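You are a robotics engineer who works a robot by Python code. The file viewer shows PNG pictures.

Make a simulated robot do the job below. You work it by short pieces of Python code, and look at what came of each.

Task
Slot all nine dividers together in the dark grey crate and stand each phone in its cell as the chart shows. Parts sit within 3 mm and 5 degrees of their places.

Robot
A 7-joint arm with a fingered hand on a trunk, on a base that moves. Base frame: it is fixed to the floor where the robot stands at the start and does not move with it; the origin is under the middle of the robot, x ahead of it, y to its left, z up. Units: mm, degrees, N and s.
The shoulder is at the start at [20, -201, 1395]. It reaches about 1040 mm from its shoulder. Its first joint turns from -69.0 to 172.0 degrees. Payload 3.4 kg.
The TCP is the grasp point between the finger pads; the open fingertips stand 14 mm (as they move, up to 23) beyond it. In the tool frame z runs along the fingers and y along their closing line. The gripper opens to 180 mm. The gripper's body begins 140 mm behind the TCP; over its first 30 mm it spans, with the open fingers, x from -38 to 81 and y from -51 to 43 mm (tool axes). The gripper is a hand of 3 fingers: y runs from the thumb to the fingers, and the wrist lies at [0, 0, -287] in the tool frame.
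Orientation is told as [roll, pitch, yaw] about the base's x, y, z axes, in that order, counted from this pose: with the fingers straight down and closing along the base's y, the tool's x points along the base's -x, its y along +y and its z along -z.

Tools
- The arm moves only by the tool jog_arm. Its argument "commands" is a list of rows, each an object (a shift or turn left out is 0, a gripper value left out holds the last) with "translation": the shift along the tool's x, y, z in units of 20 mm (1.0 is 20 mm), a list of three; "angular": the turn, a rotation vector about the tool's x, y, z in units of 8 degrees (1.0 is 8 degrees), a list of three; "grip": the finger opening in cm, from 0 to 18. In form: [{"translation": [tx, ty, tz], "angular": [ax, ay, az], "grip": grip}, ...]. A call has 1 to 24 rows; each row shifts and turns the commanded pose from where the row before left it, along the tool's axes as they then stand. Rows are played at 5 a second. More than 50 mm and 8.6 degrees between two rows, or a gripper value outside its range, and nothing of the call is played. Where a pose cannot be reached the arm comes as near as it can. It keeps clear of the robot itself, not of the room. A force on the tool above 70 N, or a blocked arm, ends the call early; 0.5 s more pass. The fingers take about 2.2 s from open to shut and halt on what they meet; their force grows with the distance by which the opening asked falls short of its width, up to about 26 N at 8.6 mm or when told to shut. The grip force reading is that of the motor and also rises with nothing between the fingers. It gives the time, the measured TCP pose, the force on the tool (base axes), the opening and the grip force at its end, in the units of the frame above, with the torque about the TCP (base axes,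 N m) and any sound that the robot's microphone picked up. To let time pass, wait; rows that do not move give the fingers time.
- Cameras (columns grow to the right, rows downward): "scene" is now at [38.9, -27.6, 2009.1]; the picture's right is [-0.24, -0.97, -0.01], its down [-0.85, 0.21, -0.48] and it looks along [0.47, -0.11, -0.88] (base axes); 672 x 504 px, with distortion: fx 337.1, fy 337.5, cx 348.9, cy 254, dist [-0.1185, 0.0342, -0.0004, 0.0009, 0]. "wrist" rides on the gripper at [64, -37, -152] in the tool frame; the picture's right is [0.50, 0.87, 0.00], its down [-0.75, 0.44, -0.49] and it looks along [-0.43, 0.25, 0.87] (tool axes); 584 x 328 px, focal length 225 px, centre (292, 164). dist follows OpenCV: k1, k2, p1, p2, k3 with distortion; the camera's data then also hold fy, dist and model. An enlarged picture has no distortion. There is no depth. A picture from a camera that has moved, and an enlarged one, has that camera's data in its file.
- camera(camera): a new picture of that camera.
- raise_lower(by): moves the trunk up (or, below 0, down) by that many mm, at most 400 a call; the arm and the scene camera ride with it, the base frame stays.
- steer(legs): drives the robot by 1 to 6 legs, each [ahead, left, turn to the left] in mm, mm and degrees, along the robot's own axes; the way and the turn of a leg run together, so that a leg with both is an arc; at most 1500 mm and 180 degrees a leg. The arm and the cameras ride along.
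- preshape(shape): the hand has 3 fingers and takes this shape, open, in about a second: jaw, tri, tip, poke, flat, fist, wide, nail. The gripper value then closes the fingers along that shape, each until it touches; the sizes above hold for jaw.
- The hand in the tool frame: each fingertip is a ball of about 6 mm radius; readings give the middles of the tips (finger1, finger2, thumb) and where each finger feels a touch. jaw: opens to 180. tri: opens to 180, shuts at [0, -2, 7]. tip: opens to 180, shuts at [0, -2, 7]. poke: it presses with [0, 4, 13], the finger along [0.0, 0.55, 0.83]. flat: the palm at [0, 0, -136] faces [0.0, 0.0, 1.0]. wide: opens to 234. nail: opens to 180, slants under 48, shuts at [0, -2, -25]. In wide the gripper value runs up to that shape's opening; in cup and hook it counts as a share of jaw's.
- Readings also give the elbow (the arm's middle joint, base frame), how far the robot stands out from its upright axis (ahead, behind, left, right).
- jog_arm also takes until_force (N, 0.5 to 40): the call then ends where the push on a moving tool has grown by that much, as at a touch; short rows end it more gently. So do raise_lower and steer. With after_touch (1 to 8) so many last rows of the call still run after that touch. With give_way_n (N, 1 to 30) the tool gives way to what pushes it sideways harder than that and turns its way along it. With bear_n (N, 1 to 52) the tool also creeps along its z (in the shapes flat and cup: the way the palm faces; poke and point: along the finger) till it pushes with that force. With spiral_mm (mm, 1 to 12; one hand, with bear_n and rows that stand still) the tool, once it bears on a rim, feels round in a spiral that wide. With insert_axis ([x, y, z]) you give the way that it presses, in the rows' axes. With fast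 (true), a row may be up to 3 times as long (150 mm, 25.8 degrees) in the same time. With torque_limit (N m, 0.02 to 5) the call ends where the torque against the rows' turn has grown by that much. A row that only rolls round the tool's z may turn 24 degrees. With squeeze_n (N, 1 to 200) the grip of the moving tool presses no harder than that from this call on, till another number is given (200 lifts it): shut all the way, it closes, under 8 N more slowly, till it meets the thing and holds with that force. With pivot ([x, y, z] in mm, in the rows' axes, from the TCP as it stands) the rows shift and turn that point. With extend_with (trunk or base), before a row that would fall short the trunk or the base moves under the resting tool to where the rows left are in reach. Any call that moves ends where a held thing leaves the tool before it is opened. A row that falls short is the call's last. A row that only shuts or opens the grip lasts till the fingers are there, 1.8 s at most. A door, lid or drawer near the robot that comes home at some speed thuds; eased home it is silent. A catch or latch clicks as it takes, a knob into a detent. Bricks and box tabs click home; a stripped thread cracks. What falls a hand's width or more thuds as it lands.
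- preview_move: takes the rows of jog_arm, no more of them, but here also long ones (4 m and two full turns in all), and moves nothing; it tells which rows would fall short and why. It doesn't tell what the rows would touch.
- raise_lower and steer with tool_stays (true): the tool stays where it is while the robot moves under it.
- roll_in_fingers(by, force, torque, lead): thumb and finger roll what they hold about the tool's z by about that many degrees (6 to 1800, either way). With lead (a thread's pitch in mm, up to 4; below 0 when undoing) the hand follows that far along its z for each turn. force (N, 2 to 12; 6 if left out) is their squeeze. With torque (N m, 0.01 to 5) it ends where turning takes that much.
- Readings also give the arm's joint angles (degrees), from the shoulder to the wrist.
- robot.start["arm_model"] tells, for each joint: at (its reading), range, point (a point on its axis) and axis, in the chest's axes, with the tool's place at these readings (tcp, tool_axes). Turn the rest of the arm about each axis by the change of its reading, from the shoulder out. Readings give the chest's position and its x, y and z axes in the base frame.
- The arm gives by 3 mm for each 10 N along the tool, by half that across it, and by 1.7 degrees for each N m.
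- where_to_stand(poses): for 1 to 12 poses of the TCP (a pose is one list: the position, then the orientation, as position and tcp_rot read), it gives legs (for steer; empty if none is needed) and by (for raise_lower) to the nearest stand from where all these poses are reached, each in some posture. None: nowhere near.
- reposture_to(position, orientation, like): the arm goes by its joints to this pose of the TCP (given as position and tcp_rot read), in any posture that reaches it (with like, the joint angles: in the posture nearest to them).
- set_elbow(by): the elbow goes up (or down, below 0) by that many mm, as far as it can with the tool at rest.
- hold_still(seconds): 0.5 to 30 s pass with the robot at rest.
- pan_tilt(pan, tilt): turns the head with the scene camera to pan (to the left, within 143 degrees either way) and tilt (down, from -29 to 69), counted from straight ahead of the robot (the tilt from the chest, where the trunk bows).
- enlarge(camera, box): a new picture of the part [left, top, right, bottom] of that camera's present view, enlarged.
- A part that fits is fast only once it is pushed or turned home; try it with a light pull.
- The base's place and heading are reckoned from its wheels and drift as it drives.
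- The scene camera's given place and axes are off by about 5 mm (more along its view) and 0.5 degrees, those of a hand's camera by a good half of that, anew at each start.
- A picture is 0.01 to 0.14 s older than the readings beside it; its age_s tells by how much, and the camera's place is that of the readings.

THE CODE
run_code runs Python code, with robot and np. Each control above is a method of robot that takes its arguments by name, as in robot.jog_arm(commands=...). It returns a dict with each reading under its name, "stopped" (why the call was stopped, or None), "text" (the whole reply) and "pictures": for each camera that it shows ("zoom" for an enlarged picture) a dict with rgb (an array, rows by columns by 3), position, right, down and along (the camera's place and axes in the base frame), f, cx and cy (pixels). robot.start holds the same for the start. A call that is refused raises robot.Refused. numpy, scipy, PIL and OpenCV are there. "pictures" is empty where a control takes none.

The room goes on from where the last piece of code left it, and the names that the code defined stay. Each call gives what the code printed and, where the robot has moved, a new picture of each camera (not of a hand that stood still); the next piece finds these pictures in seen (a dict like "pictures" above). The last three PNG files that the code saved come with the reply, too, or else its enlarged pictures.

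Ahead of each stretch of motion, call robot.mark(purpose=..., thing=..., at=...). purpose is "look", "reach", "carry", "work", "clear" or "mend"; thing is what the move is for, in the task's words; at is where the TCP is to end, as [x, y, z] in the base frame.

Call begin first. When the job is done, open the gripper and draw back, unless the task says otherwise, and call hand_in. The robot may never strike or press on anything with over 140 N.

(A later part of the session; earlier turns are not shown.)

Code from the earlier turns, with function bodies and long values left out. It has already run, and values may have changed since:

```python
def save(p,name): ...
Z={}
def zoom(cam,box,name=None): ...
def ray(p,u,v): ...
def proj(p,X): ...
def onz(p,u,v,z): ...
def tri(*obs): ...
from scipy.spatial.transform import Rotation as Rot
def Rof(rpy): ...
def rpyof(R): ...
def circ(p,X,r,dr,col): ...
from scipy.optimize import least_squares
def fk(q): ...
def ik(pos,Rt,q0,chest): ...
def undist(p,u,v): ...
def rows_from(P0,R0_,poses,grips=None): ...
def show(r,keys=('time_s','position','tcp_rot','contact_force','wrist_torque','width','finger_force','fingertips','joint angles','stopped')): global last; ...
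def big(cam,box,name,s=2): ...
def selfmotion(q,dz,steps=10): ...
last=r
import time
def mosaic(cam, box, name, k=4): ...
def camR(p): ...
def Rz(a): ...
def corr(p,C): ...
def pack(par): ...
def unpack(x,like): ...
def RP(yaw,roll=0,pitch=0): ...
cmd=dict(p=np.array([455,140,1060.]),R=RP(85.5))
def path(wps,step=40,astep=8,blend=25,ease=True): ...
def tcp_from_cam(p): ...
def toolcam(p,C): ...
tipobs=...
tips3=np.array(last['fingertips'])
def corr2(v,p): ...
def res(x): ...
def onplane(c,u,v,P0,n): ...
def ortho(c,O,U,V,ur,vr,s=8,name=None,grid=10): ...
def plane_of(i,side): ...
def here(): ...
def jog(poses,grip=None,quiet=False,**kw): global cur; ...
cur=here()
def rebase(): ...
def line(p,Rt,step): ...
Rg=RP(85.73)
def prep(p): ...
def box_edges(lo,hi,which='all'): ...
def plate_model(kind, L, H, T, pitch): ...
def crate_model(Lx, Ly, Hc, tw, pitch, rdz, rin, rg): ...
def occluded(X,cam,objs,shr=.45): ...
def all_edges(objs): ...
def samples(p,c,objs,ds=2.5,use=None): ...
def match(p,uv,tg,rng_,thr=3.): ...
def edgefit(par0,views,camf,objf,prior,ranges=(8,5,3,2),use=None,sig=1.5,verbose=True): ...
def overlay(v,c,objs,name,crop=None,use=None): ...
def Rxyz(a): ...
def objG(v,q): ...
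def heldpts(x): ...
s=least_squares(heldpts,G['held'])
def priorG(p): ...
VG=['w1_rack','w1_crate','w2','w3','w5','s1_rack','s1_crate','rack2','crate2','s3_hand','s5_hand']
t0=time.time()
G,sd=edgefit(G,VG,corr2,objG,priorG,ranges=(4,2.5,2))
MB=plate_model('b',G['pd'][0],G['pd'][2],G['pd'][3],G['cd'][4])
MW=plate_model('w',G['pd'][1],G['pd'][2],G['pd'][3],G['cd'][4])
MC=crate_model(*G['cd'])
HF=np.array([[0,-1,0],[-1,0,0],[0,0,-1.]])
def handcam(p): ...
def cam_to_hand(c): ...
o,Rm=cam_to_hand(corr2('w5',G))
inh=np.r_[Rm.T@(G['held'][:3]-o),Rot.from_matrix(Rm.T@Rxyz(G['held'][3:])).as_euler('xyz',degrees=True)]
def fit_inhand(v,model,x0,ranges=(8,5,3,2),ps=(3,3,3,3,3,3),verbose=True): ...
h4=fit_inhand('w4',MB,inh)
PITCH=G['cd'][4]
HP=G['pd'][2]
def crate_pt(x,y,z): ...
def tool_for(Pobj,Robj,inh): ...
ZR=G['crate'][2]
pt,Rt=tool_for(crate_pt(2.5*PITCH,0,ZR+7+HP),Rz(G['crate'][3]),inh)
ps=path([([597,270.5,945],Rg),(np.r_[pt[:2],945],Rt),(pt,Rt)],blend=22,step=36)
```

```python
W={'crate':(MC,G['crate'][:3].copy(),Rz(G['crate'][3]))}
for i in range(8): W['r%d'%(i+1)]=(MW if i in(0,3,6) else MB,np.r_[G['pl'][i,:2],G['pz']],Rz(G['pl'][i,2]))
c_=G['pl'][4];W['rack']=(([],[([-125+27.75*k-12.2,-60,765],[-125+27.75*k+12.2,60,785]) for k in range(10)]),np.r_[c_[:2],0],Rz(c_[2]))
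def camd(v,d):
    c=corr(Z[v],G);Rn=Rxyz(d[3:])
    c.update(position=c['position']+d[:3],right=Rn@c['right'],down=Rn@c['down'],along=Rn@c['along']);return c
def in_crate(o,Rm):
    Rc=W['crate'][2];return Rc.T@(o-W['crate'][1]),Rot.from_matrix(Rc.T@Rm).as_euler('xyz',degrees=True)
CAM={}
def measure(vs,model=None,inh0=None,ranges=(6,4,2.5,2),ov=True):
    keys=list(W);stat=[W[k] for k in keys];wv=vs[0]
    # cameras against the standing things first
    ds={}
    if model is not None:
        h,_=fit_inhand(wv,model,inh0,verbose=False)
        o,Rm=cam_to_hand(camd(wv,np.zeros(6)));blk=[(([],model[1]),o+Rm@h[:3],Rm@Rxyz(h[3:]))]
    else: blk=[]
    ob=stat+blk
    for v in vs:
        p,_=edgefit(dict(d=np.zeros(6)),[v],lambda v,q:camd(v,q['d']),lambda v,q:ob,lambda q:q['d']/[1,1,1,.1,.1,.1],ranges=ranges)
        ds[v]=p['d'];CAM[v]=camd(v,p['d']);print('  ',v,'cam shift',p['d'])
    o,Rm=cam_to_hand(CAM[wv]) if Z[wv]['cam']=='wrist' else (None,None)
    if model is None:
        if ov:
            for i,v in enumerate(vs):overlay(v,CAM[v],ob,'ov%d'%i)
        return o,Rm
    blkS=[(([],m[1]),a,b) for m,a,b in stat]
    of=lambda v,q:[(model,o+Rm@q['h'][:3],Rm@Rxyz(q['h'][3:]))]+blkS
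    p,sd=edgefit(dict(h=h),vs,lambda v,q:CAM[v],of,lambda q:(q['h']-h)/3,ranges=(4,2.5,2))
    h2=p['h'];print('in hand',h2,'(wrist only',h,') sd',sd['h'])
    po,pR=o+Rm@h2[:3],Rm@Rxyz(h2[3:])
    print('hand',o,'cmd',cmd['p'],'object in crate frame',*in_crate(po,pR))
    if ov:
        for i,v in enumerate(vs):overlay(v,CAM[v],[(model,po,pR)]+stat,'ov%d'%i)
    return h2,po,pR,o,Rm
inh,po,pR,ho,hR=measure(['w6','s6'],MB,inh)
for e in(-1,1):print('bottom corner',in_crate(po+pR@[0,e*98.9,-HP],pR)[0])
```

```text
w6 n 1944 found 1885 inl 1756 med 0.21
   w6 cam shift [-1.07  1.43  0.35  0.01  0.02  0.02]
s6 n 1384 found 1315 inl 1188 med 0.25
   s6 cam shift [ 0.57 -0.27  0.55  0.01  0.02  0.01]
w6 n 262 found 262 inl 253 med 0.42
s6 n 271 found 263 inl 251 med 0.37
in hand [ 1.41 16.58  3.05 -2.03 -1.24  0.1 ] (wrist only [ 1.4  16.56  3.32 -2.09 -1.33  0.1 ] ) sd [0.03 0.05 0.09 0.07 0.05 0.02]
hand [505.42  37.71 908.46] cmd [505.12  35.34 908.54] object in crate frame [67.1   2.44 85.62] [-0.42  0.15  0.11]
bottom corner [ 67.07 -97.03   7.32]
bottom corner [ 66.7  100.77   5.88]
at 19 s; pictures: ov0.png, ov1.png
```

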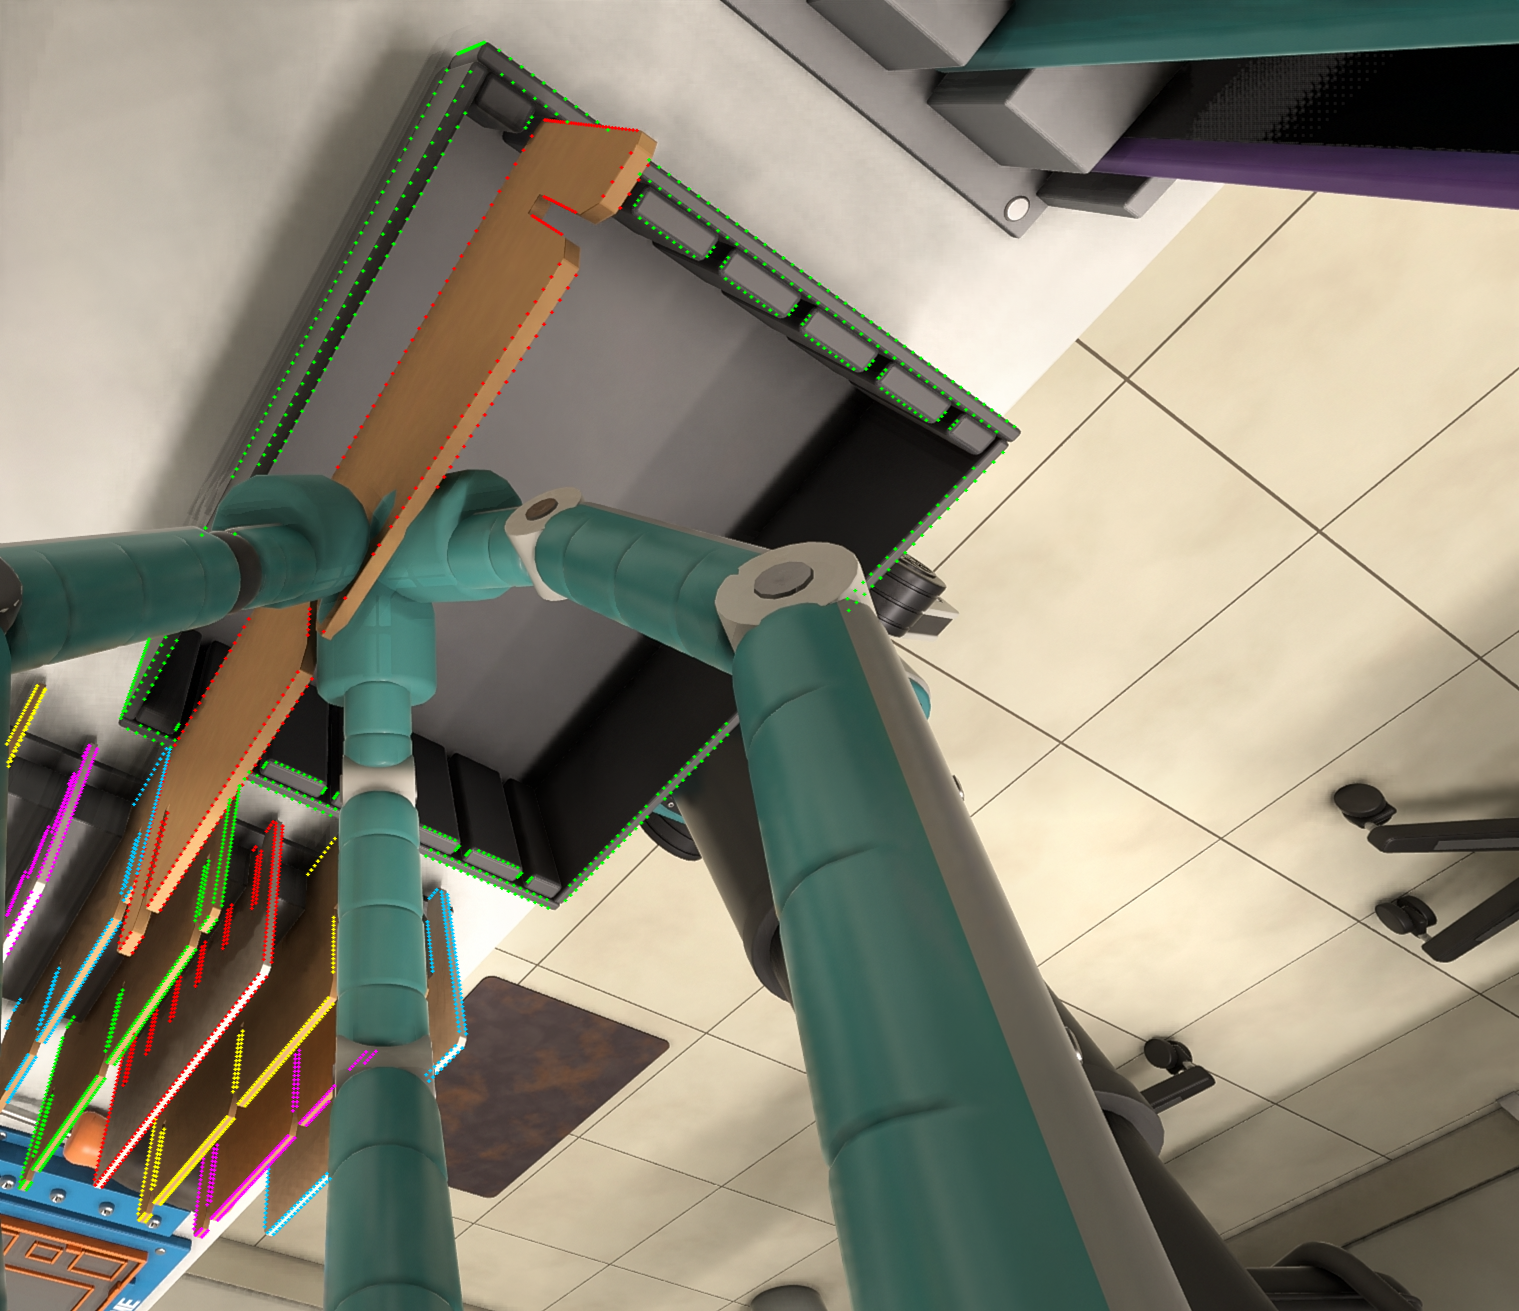

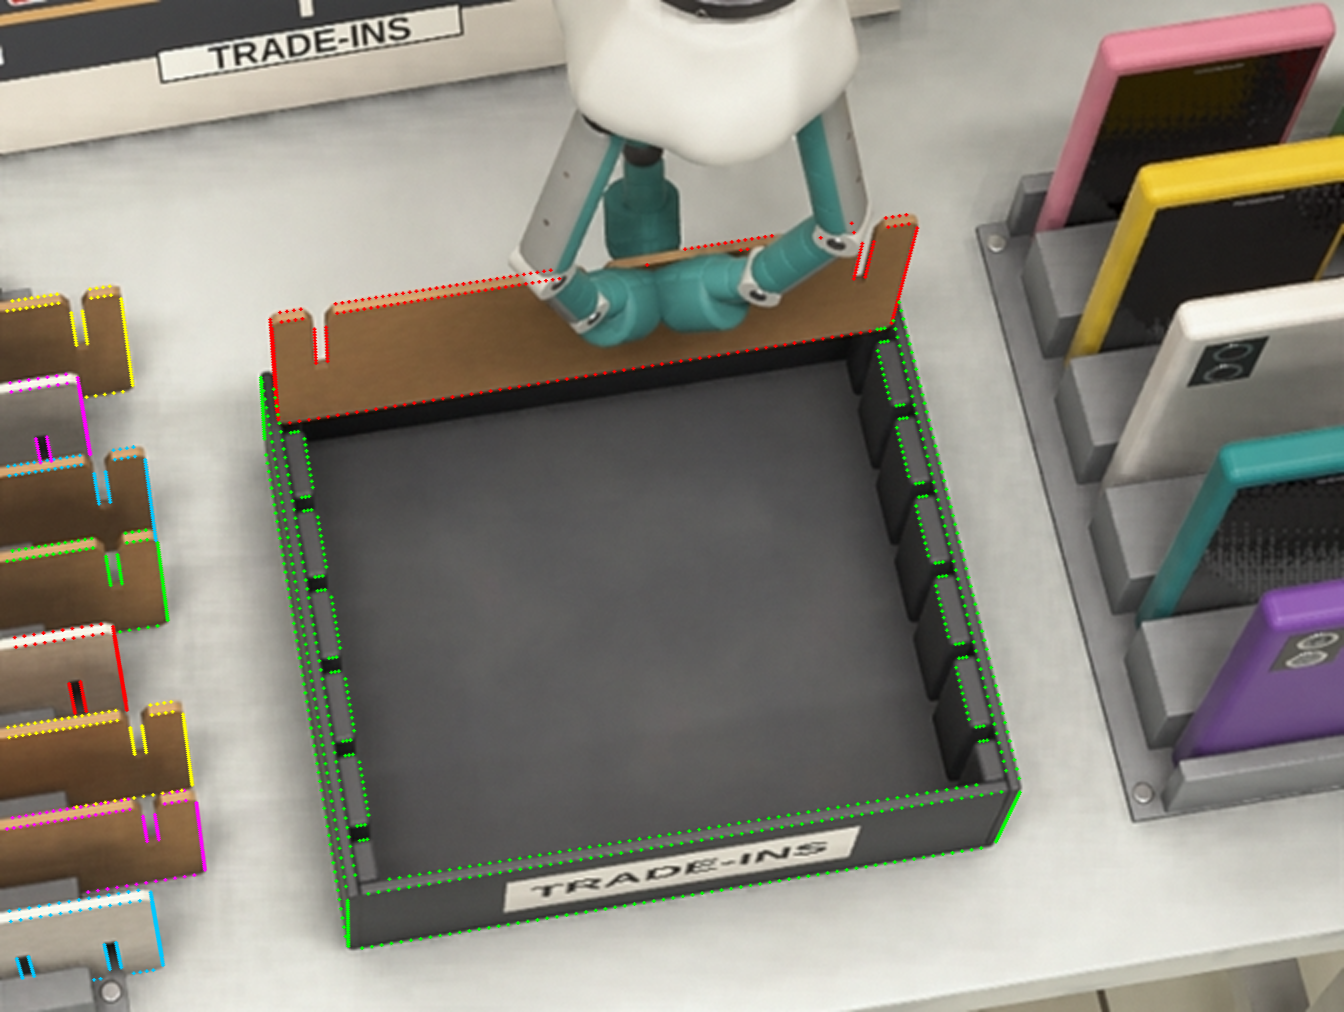

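```python
def corrected(po,pR,Pt,Rt,ho):
    # command pose that takes the object from (po,pR) to (Pt,Rt)
    dR=Rt@pR.T;return cmd['p']+(Pt+dR@(ho-po))-ho,dR@cmd['R']
def descend(p,Rt,dzs):
    return [(p-[0,0,d],Rt) for d in dzs]
RC=W['crate'][2]
p1,R1=corrected(po,pR,crate_pt(2.5*PITCH,0,po[2]),RC,ho);print(p1-cmd['p'],rpyof(R1))
robot.mark(purpose='carry',thing='brown divider',at=(p1-[0,0,63]).round(1).tolist())
r=jog(descend(p1,R1,[1,2,5,8,12,20,30,40,50,58,62,66]),until_force=3)
print(r['text'])
big('scene',[335,255,425,340],'s7');
```

```text
[-0.3  -2.4  -0.12] [ 1.15 -2.12 85.51]
{'time_s': 23.2, 'position': [505.4, 33.3, 843.3], 'tcp_rot': [1.3, -2.2, 85.6], 'contact_force': [0.7, -0.8, 2.0], 'wrist_torque': [0.0, -0.02, 0.01], 'width': 2.2, 'finger_force': 15.0, 'fingertips': [[4.4, 3.9, 6.7], [-3.0, 2.7, 7.0], [0.1, -7.5, 4.7]], 'stopped': "stopped in row 12: the force on the tool changed by as much as was asked; the commanded pose now lies on the row's line, as far along as the tool got"}
  >> ['touch: [-, -, [0.1, -3.0, 7.0]]', "joints allow a turn about the tool's z of: [140.0, -210.0]", "stopped in row 12: the force on the tool changed by as much as was asked; the commanded pose now lies on the row's line, as far along as the tool got"]
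  cmd [504.82  32.94 842.42] [ 1.15 -2.12 85.51]  camTCP [505.03  33.84 842.96] [ 1.31 -2.2  85.65]
time_s: 23.2
position: [505.4, 33.3, 843.3]
tcp_rot: [1.3, -2.2, 85.6]
contact_force: [0.7, -0.8, 2.0]
wrist_torque: [0.0, -0.02, 0.01]
width: 2.2
finger_force: 15.0
shape: jaw
fingertips: [[4.4, 3.9, 6.7], [-3.0, 2.7, 7.0], [0.1, -7.5, 4.7]]
touch: [-, -, [0.1, -3.0, 7.0]]
joint angles: [50.6, 47.2, -70.3, 83.7, -112.6, 76.7, 38.9]
elbow: [247.0, -200.9, 1220.5]
joints allow a turn about the tool's z of: [140.0, -210.0]
trunk travel left (down, up): [-501.0, 41.0]
robot x, y, heading: [2.4, 258.3, 0.1]
stands out: [600.0, 280.0, 271.0, 549.0]
chest position: [3.2, 254.9, 1395.9]
chest axes: [[1.0, 0.0035, -0.0036], [-0.0035, 1.0, 0.0047], [0.0037, -0.0046, 1.0]]
head pan, tilt: [-13.6, 61.3]
stopped in row 12: the force on the tool changed by as much as was asked; the commanded pose now lies on the row's line, as far along as the tool got
at 23 s; pictures: scene, wrist, s7.png
```

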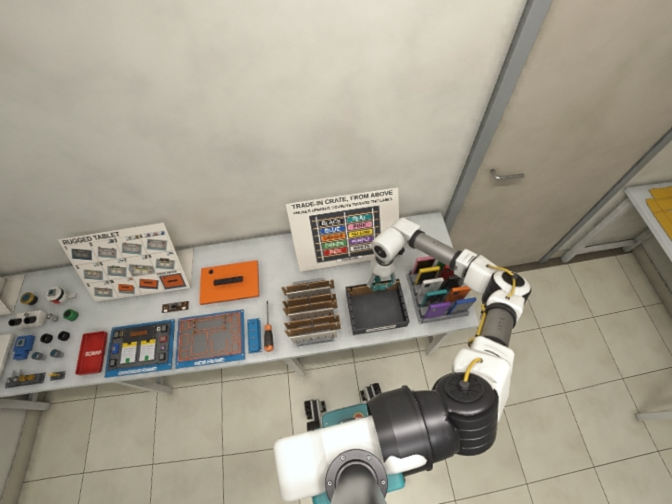

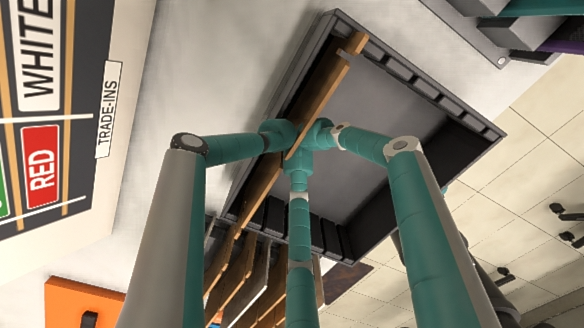

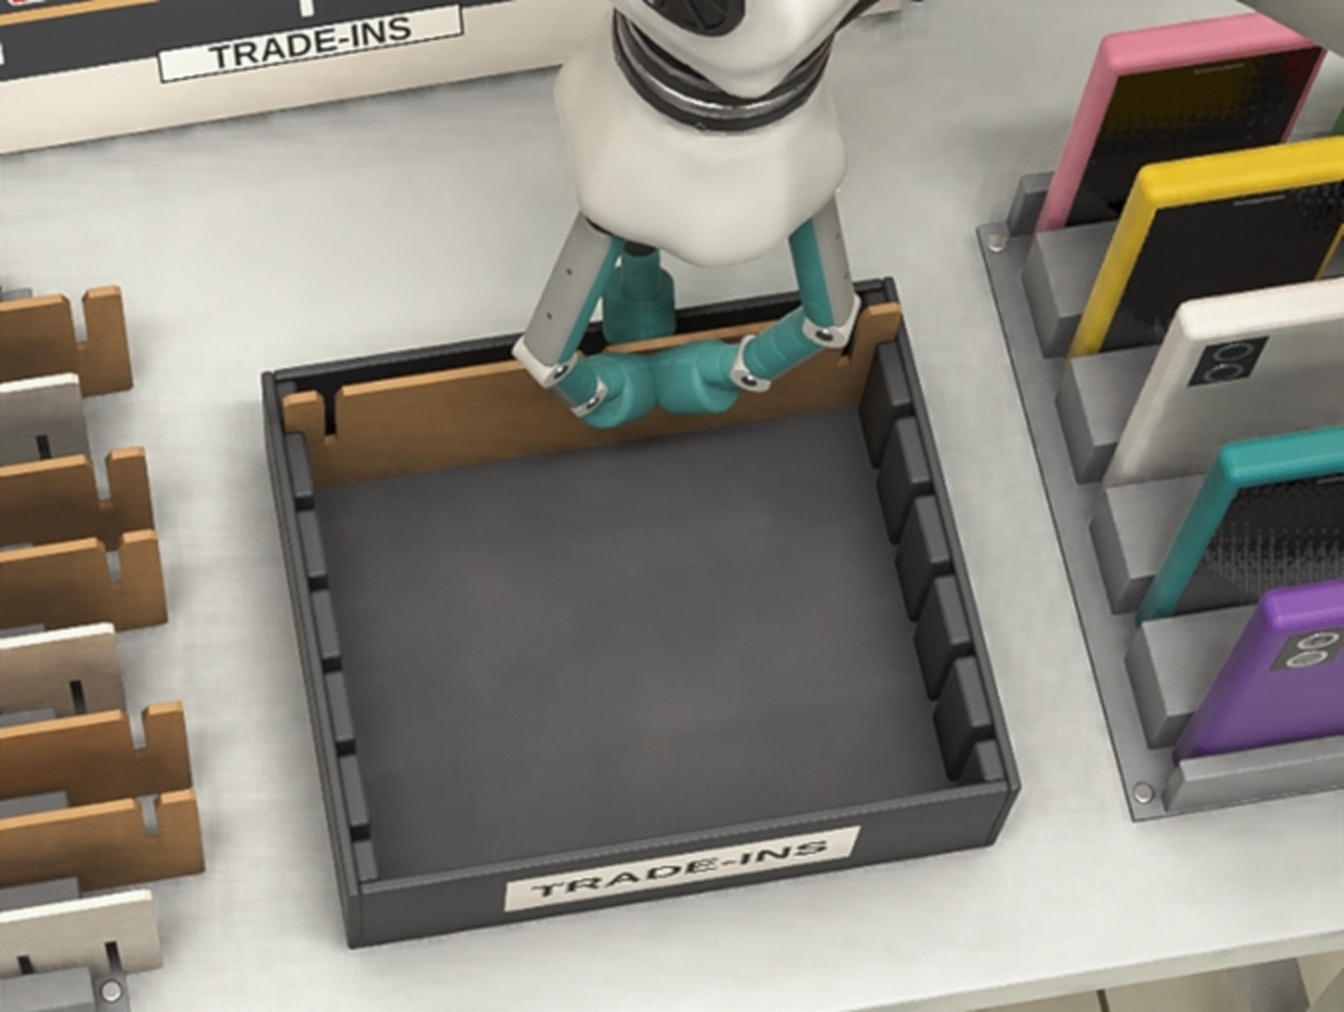

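```python
def after_stop():
    # the command now lies where the tool got to (vertical rows)
    cmd['p'][2]=(cur[0][2]+last['position'][2])/2
after_stop();print(cmd['p'])
q=mosaic('wrist',[205,0,520,280],'w7',3)
inh,po,pR,ho,hR=measure(['w7','s7'],MB,inh+[0,0,1,0,0,0])
```

```text
[504.82  32.94 843.13]
w7 n 982 found 925 inl 808 med 0.36
   w7 cam shift [-0.3   0.64  1.59  0.04  0.02 -0.09]
s7 n 1464 found 1376 inl 1249 med 0.26
   s7 cam shift [ 0.56 -0.32  0.58  0.02  0.02  0.01]
w7 n 255 found 241 inl 220 med 0.29
s7 n 263 found 185 inl 127 med 0.66
in hand [ 1.05 16.75  3.15 -2.18 -2.42  0.06] (wrist only [ 1.18 16.65  3.71 -2.21 -2.37  0.07] ) sd [0.04 0.08 0.13 0.11 0.07 0.03]
hand [504.79  34.65 844.6 ] cmd [504.82  32.94 843.13] object in crate frame [66.36 -0.53 22.06] [ 0.06 -1.09  0.  ]
at 23 s; pictures: w7.png, ov0.png, ov1.png
```

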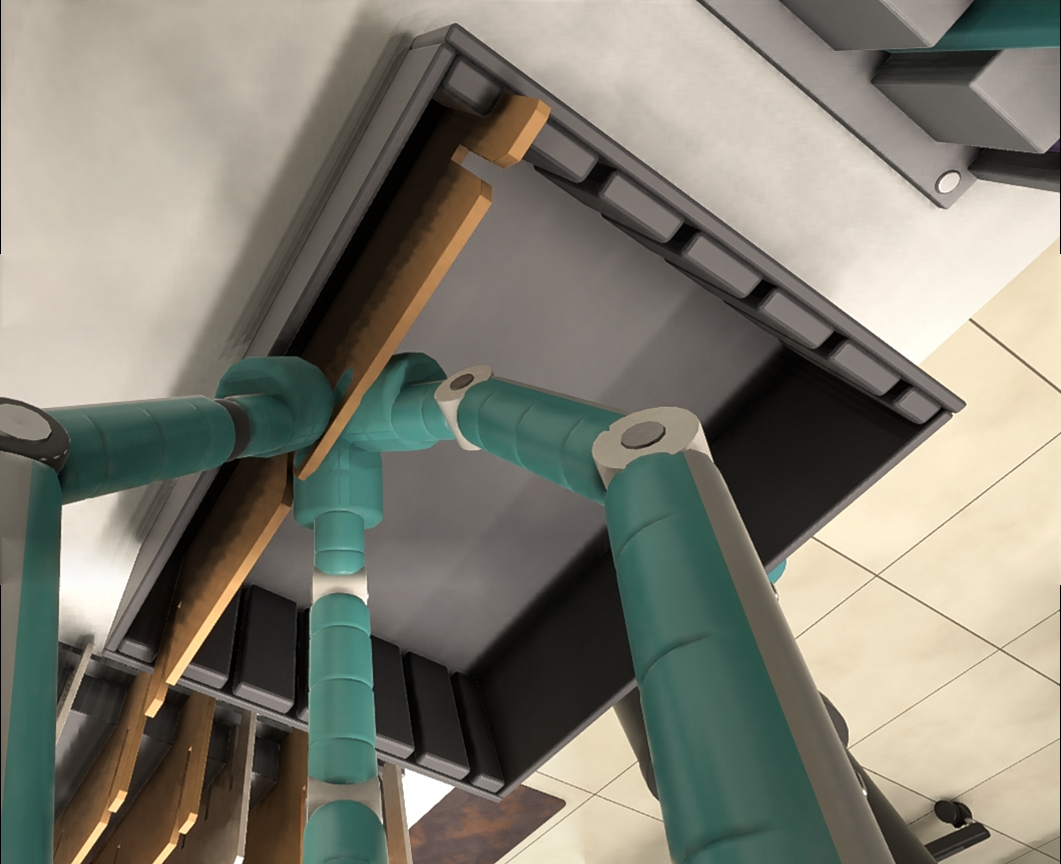

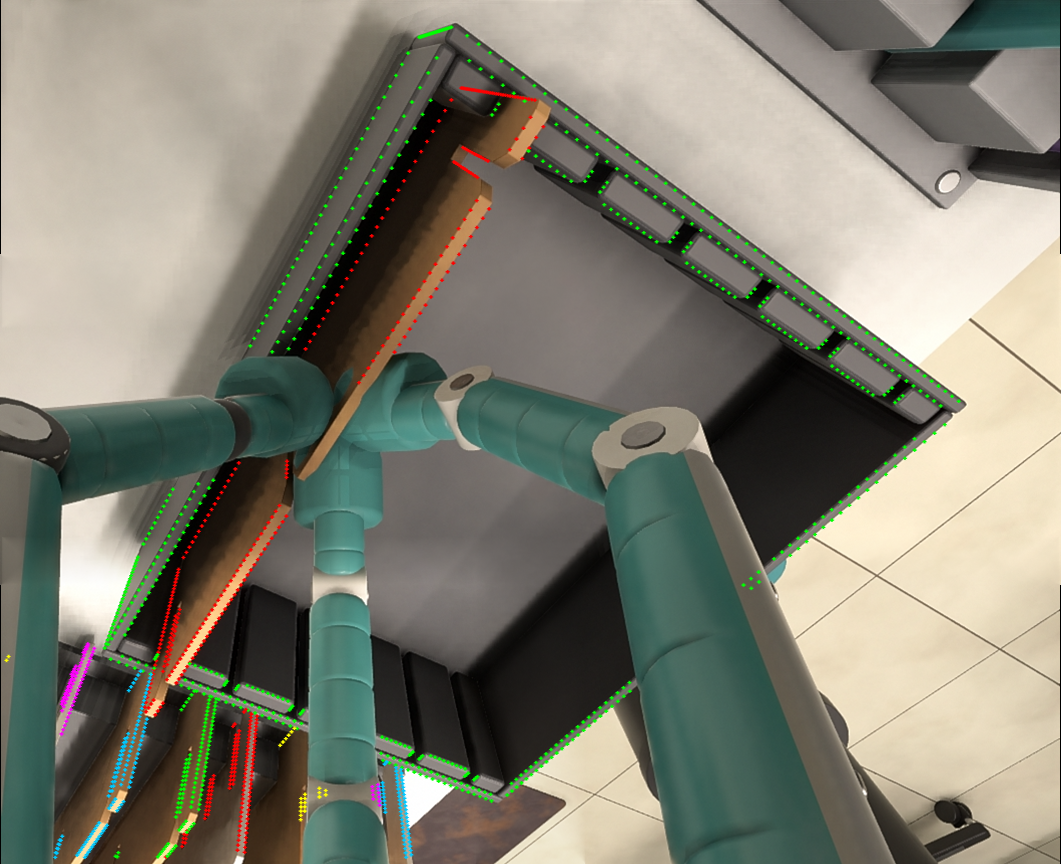

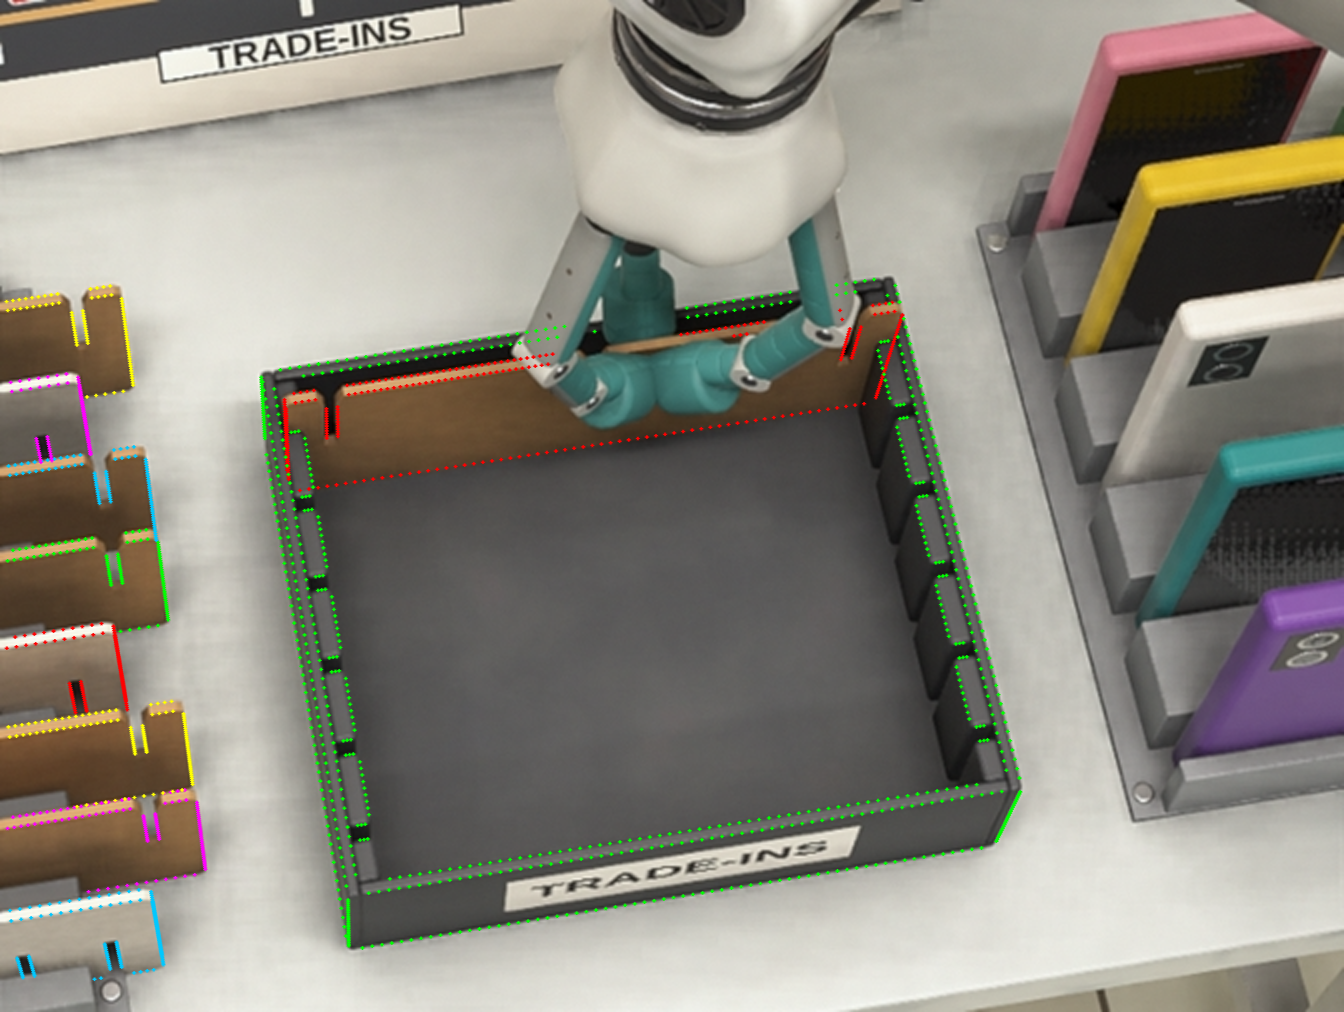

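```python
E_,B_=MC;cs=[PITCH*(k-2.5) for k in range(6)];bb=[-85]+cs+[85]
MC=(E_,B_+[([bb[k]+2.4,min(s_*93.6,s_*100),-60],[bb[k+1]-2.4,max(s_*93.6,s_*100),-1.8]) for k in range(7) for s_ in(-1,1)])
W['crate']=(MC,)+W['crate'][1:]
W['c5']=(MB,po.copy(),pR.copy())
OFF=np.array([-0.7,1.7,0.9])
def grip_pose(key,inh=(1.45,13,3.3)):
    _,o,Rm=W[key];return o-Rm@np.array(inh),Rm@HF.T
def release_and_go(key,what,w=2.0,zc=890,hover=24,inh=(1.45,13,3.3),w2=None):
    g,Rg=grip_pose(key,inh);g=g-OFF
    robot.mark(purpose='clear',thing=what,at=(cmd['p']+[0,0,25]).round(1).tolist())
    p0,R0c=cmd['p'].copy(),cmd['R']
    jog([(p0,R0c)],grip=w)
    if last['stopped']: return
    robot.mark(purpose='reach',thing=what,at=g.round(1).tolist())
    ps=path([(p0+[0,0,22],R0c),(np.r_[p0[:2],zc],R0c),(np.r_[g[:2],zc],Rg),(g+[0,0,hover],Rg)],blend=18,step=40)
    return jog(ps,grip=[None,None]+[w2]*(len(ps)-2))
r=release_and_go('r8','brown divider')
q=mosaic('wrist',[205,0,520,280],'wa',3)
ho,hR=measure(['wa'],ov=True);print(ho-cmd['p'],Rot.from_matrix(hR).as_euler('xyz',degrees=True),grip_pose('r8')[0]-ho)
```

```text
{'time_s': 25.1, 'position': [505.2, 34.8, 842.3], 'tcp_rot': [1.3, -2.2, 85.7], 'contact_force': [0.2, 0.7, -0.1], 'wrist_torque': [0.02, 0.0, -0.02], 'width': 20.5, 'finger_force': 0.0, 'fingertips': [[13.6, 7.9, 6.9], [-13.6, 8.2, 7.3], [-0.1, -16.2, 7.4]], 'stopped': None}
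  >> ['mean force: [0.07, -0.13, 0.41]', "joints allow a turn about the tool's z of: [140.0, -210.0]"]
  cmd [504.82  32.94 843.13] [ 1.15 -2.12 85.51]  camTCP [503.85  34.29 843.82] [ 1.33 -2.24 85.59]
{'time_s': 27.8, 'position': [571.5, 276.4, 867.5], 'tcp_rot': [0.3, -0.1, 85.6], 'contact_force': [-0.7, 0.2, -0.1], 'wrist_torque': [-0.03, 0.02, 0.01], 'width': 20.5, 'finger_force': 0.0, 'fingertips': [[13.6, 7.9, 6.9], [-13.6, 8.2, 7.3], [-0.1, -16.2, 7.4]], 'stopped': None}
  >> ["joints allow a turn about the tool's z of: [140.0, -220.0]"]
  cmd [571.05 275.91 866.07] [ 0.    0.   85.57]  camTCP [572.16 277.11 866.78] [ 0.28 -0.18 85.57]
wa n 1585 found 1521 inl 1458 med 0.18
   wa cam shift [-1.25 -0.85  1.2  -0.04  0.02 -0.03]
[-0.16  0.26  1.89] [ 0.14  0.29 -4.46] [ -0.54   1.44 -24.99]
at 28 s; pictures: scene, wrist, wa.png, ov0.png
```

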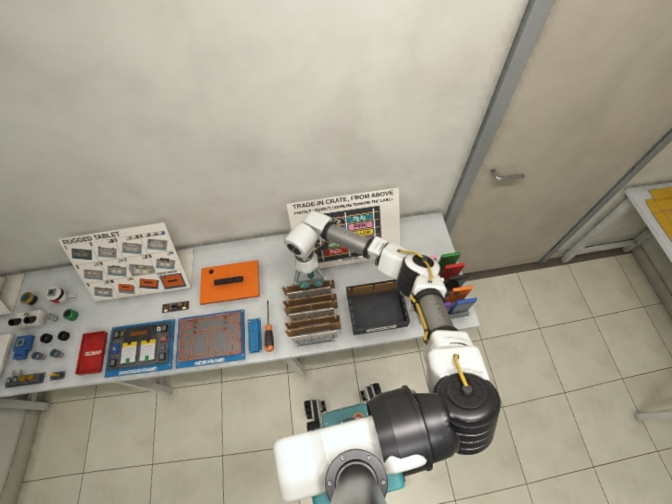

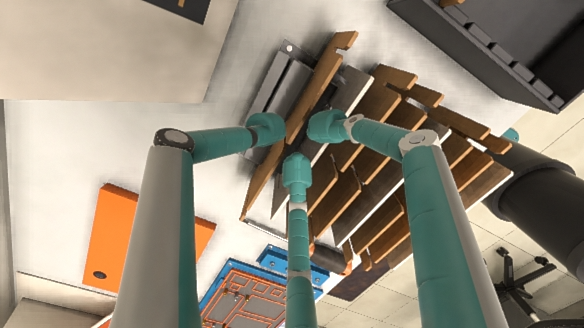

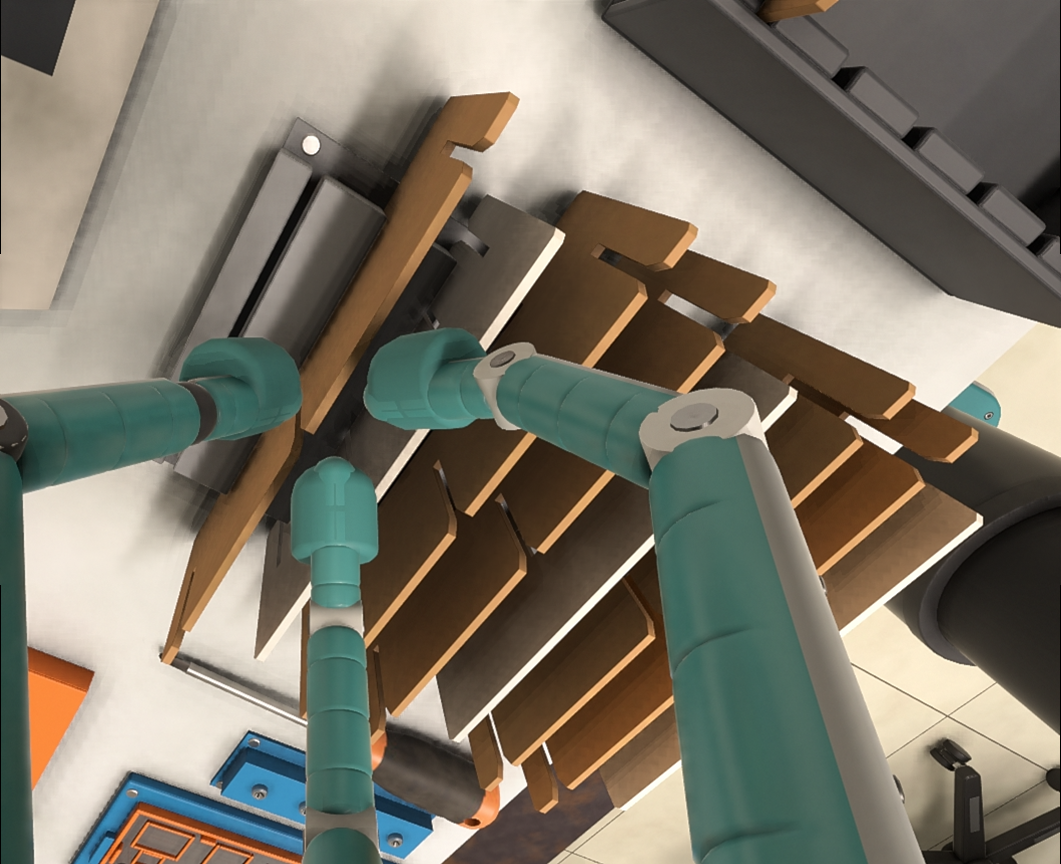

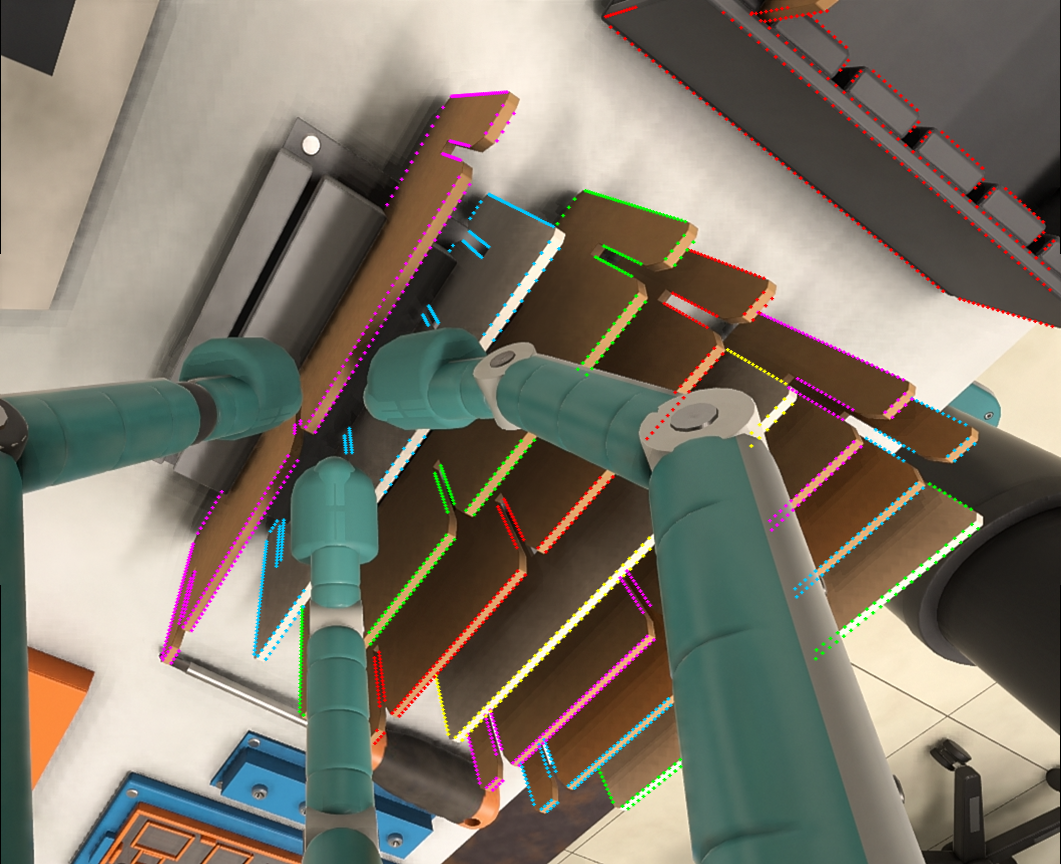

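```python
def take(key,what,ho,inh=(1.45,13,3.3),sq=15):
    g,Rg=grip_pose(key,inh);p=cmd['p']+(g-ho)
    robot.mark(purpose='reach',thing=what,at=p.round(1).tolist())
    d=cmd['p'][2]-p[2]
    r=jog([(p+[0,0,d*k],Rg) for k in(.7,.35,0)],until_force=3)
    if r['stopped']: after_stop();return False
    r=jog([(p,Rg)],grip=0.0,squeeze_n=sq)
    return r['finger_force']>sq*.6
def carry_brown(key,k,inh):
    W.pop(key)
    pt,Rt=tool_for(crate_pt((k-2.5)*PITCH,0,ZR+7+HP),W['crate'][2],inh);pt=pt-[0.2,2.0,0]
    p0,Rc0=cmd['p'].copy(),cmd['R']
    robot.mark(purpose='carry',thing='brown divider',at=pt.round(1).tolist())
    ps=[(p0+[0,0,5],Rc0),(p0+[0,0,16],Rc0)]
    cmd['p']=ps[-1][0]
    ps+=path([(np.r_[p0[:2],948],Rc0),(np.r_[pt[:2],948],Rt),(pt,Rt)],blend=20,step=36);cmd['p']=p0
    return jog(ps)
def look_crate(model,inh,wbox=(215,0,545,290),sbox=(335,255,425,340),k=4):
    mosaic('wrist',wbox,'wb',k);big('scene',sbox,'sb')
    out=measure(['wb','sb'],model,inh)
    L=model[1][0][1][1];H=-model[1][0][0][2]
    for e in(-1,1):print('bottom corner',in_crate(out[1]+out[2]@[0,e*L,-H],out[2])[0])
    return out
if take('r8','brown divider',ho):
    inh=np.array([1.45,13,3.2,-1.4,-0.6,0])
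    carry_brown('r8',4,inh)
    inh,po,pR,ho,hR=look_crate(MB,inh)
```

```text
{'time_s': 29.3, 'position': [571.1, 278.1, 843.0], 'tcp_rot': [0.3, -0.1, 85.6], 'contact_force': [-0.1, -0.7, 0.4], 'wrist_torque': [-0.02, 0.01, 0.02], 'width': 20.5, 'finger_force': 0.0, 'fingertips': [[13.6, 7.9, 6.9], [-13.6, 8.2, 7.3], [-0.1, -16.2, 7.4]], 'stopped': None}
  >> ["joints allow a turn about the tool's z of: [130.0, -220.0]"]
  cmd [570.51 277.35 841.09] [ 0.    0.   85.57]  camTCP [571.09 278.45 842.24] [ 0.25 -0.07 85.5 ]
{'time_s': 30.6, 'position': [570.9, 278.0, 842.7], 'tcp_rot': [0.3, -0.1, 85.6], 'contact_force': [-0.2, 0.8, 0.2], 'wrist_torque': [0.0, 0.02, -0.02], 'width': 4.1, 'finger_force': 14.9, 'fingertips': [[3.3, 2.7, 6.4], [-5.4, 2.8, 7.3], [0.2, -8.1, 6.0]], 'stopped': None}
  >> ['mean force: [-0.11, -0.02, 0.06]', 'touch: [-, -, [0.8, -3.6, 5.5]]', "joints allow a turn about the tool's z of: [130.0, -220.0]"]
  cmd [570.51 277.35 841.09] [ 0.    0.   85.57]  camTCP [571.   278.35 841.94] [ 0.24 -0.07 85.51]
{'time_s': 34.1, 'position': [479.3, 40.0, 909.5], 'tcp_rot': [0.7, -1.4, 85.4], 'contact_force': [0.8, -0.2, 0.6], 'wrist_torque': [-0.02, 0.03, -0.02], 'width': 4.5, 'finger_force': 15.1, 'fingertips': [[3.3, 2.7, 6.4], [-5.4, 2.8, 7.3], [0.1, -6.7, 5.1]], 'stopped': None}
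  >> ['touch: [-, -, [-0.4, -4.4, 5.8]]', "joints allow a turn about the tool's z of: [130.0, -220.0]"]
  cmd [478.49  38.91 908.84] [ 0.6  -1.4  85.58]  camTCP [477.95  38.79 910.72] [ 0.79 -1.39 85.56]
wb n 1860 found 1659 inl 1473 med 0.29
   wb cam shift [-0.11  0.98 -0.94  0.01 -0.05 -0.1 ]
sb n 1457 found 1315 inl 1174 med 0.27
   sb cam shift [ 0.5  -0.25  0.59  0.02  0.01  0.  ]
wb n 257 found 205 inl 185 med 0.37
sb n 257 found 31 inl 13 med 1.66
in hand [-0.39 12.73 -5.48 -2.83 -2.98 -0.86] (wrist only [-0.32 12.64 -5.14 -2.76 -2.96 -0.87] ) sd [0.09 0.14 0.34 0.15 0.07 0.05]
hand [478.09  39.85 909.77] cmd [478.49  38.91 908.84] object in crate frame [37.76 -1.16 78.3 ] [-1.43 -2.22 -1.03]
bottom corner [  38.92 -102.05    1.83]
bottom corner [42.65 95.67 -3.11]
at 34 s; pictures: scene, wrist, sb.png, ov0.png, ov1.png
```

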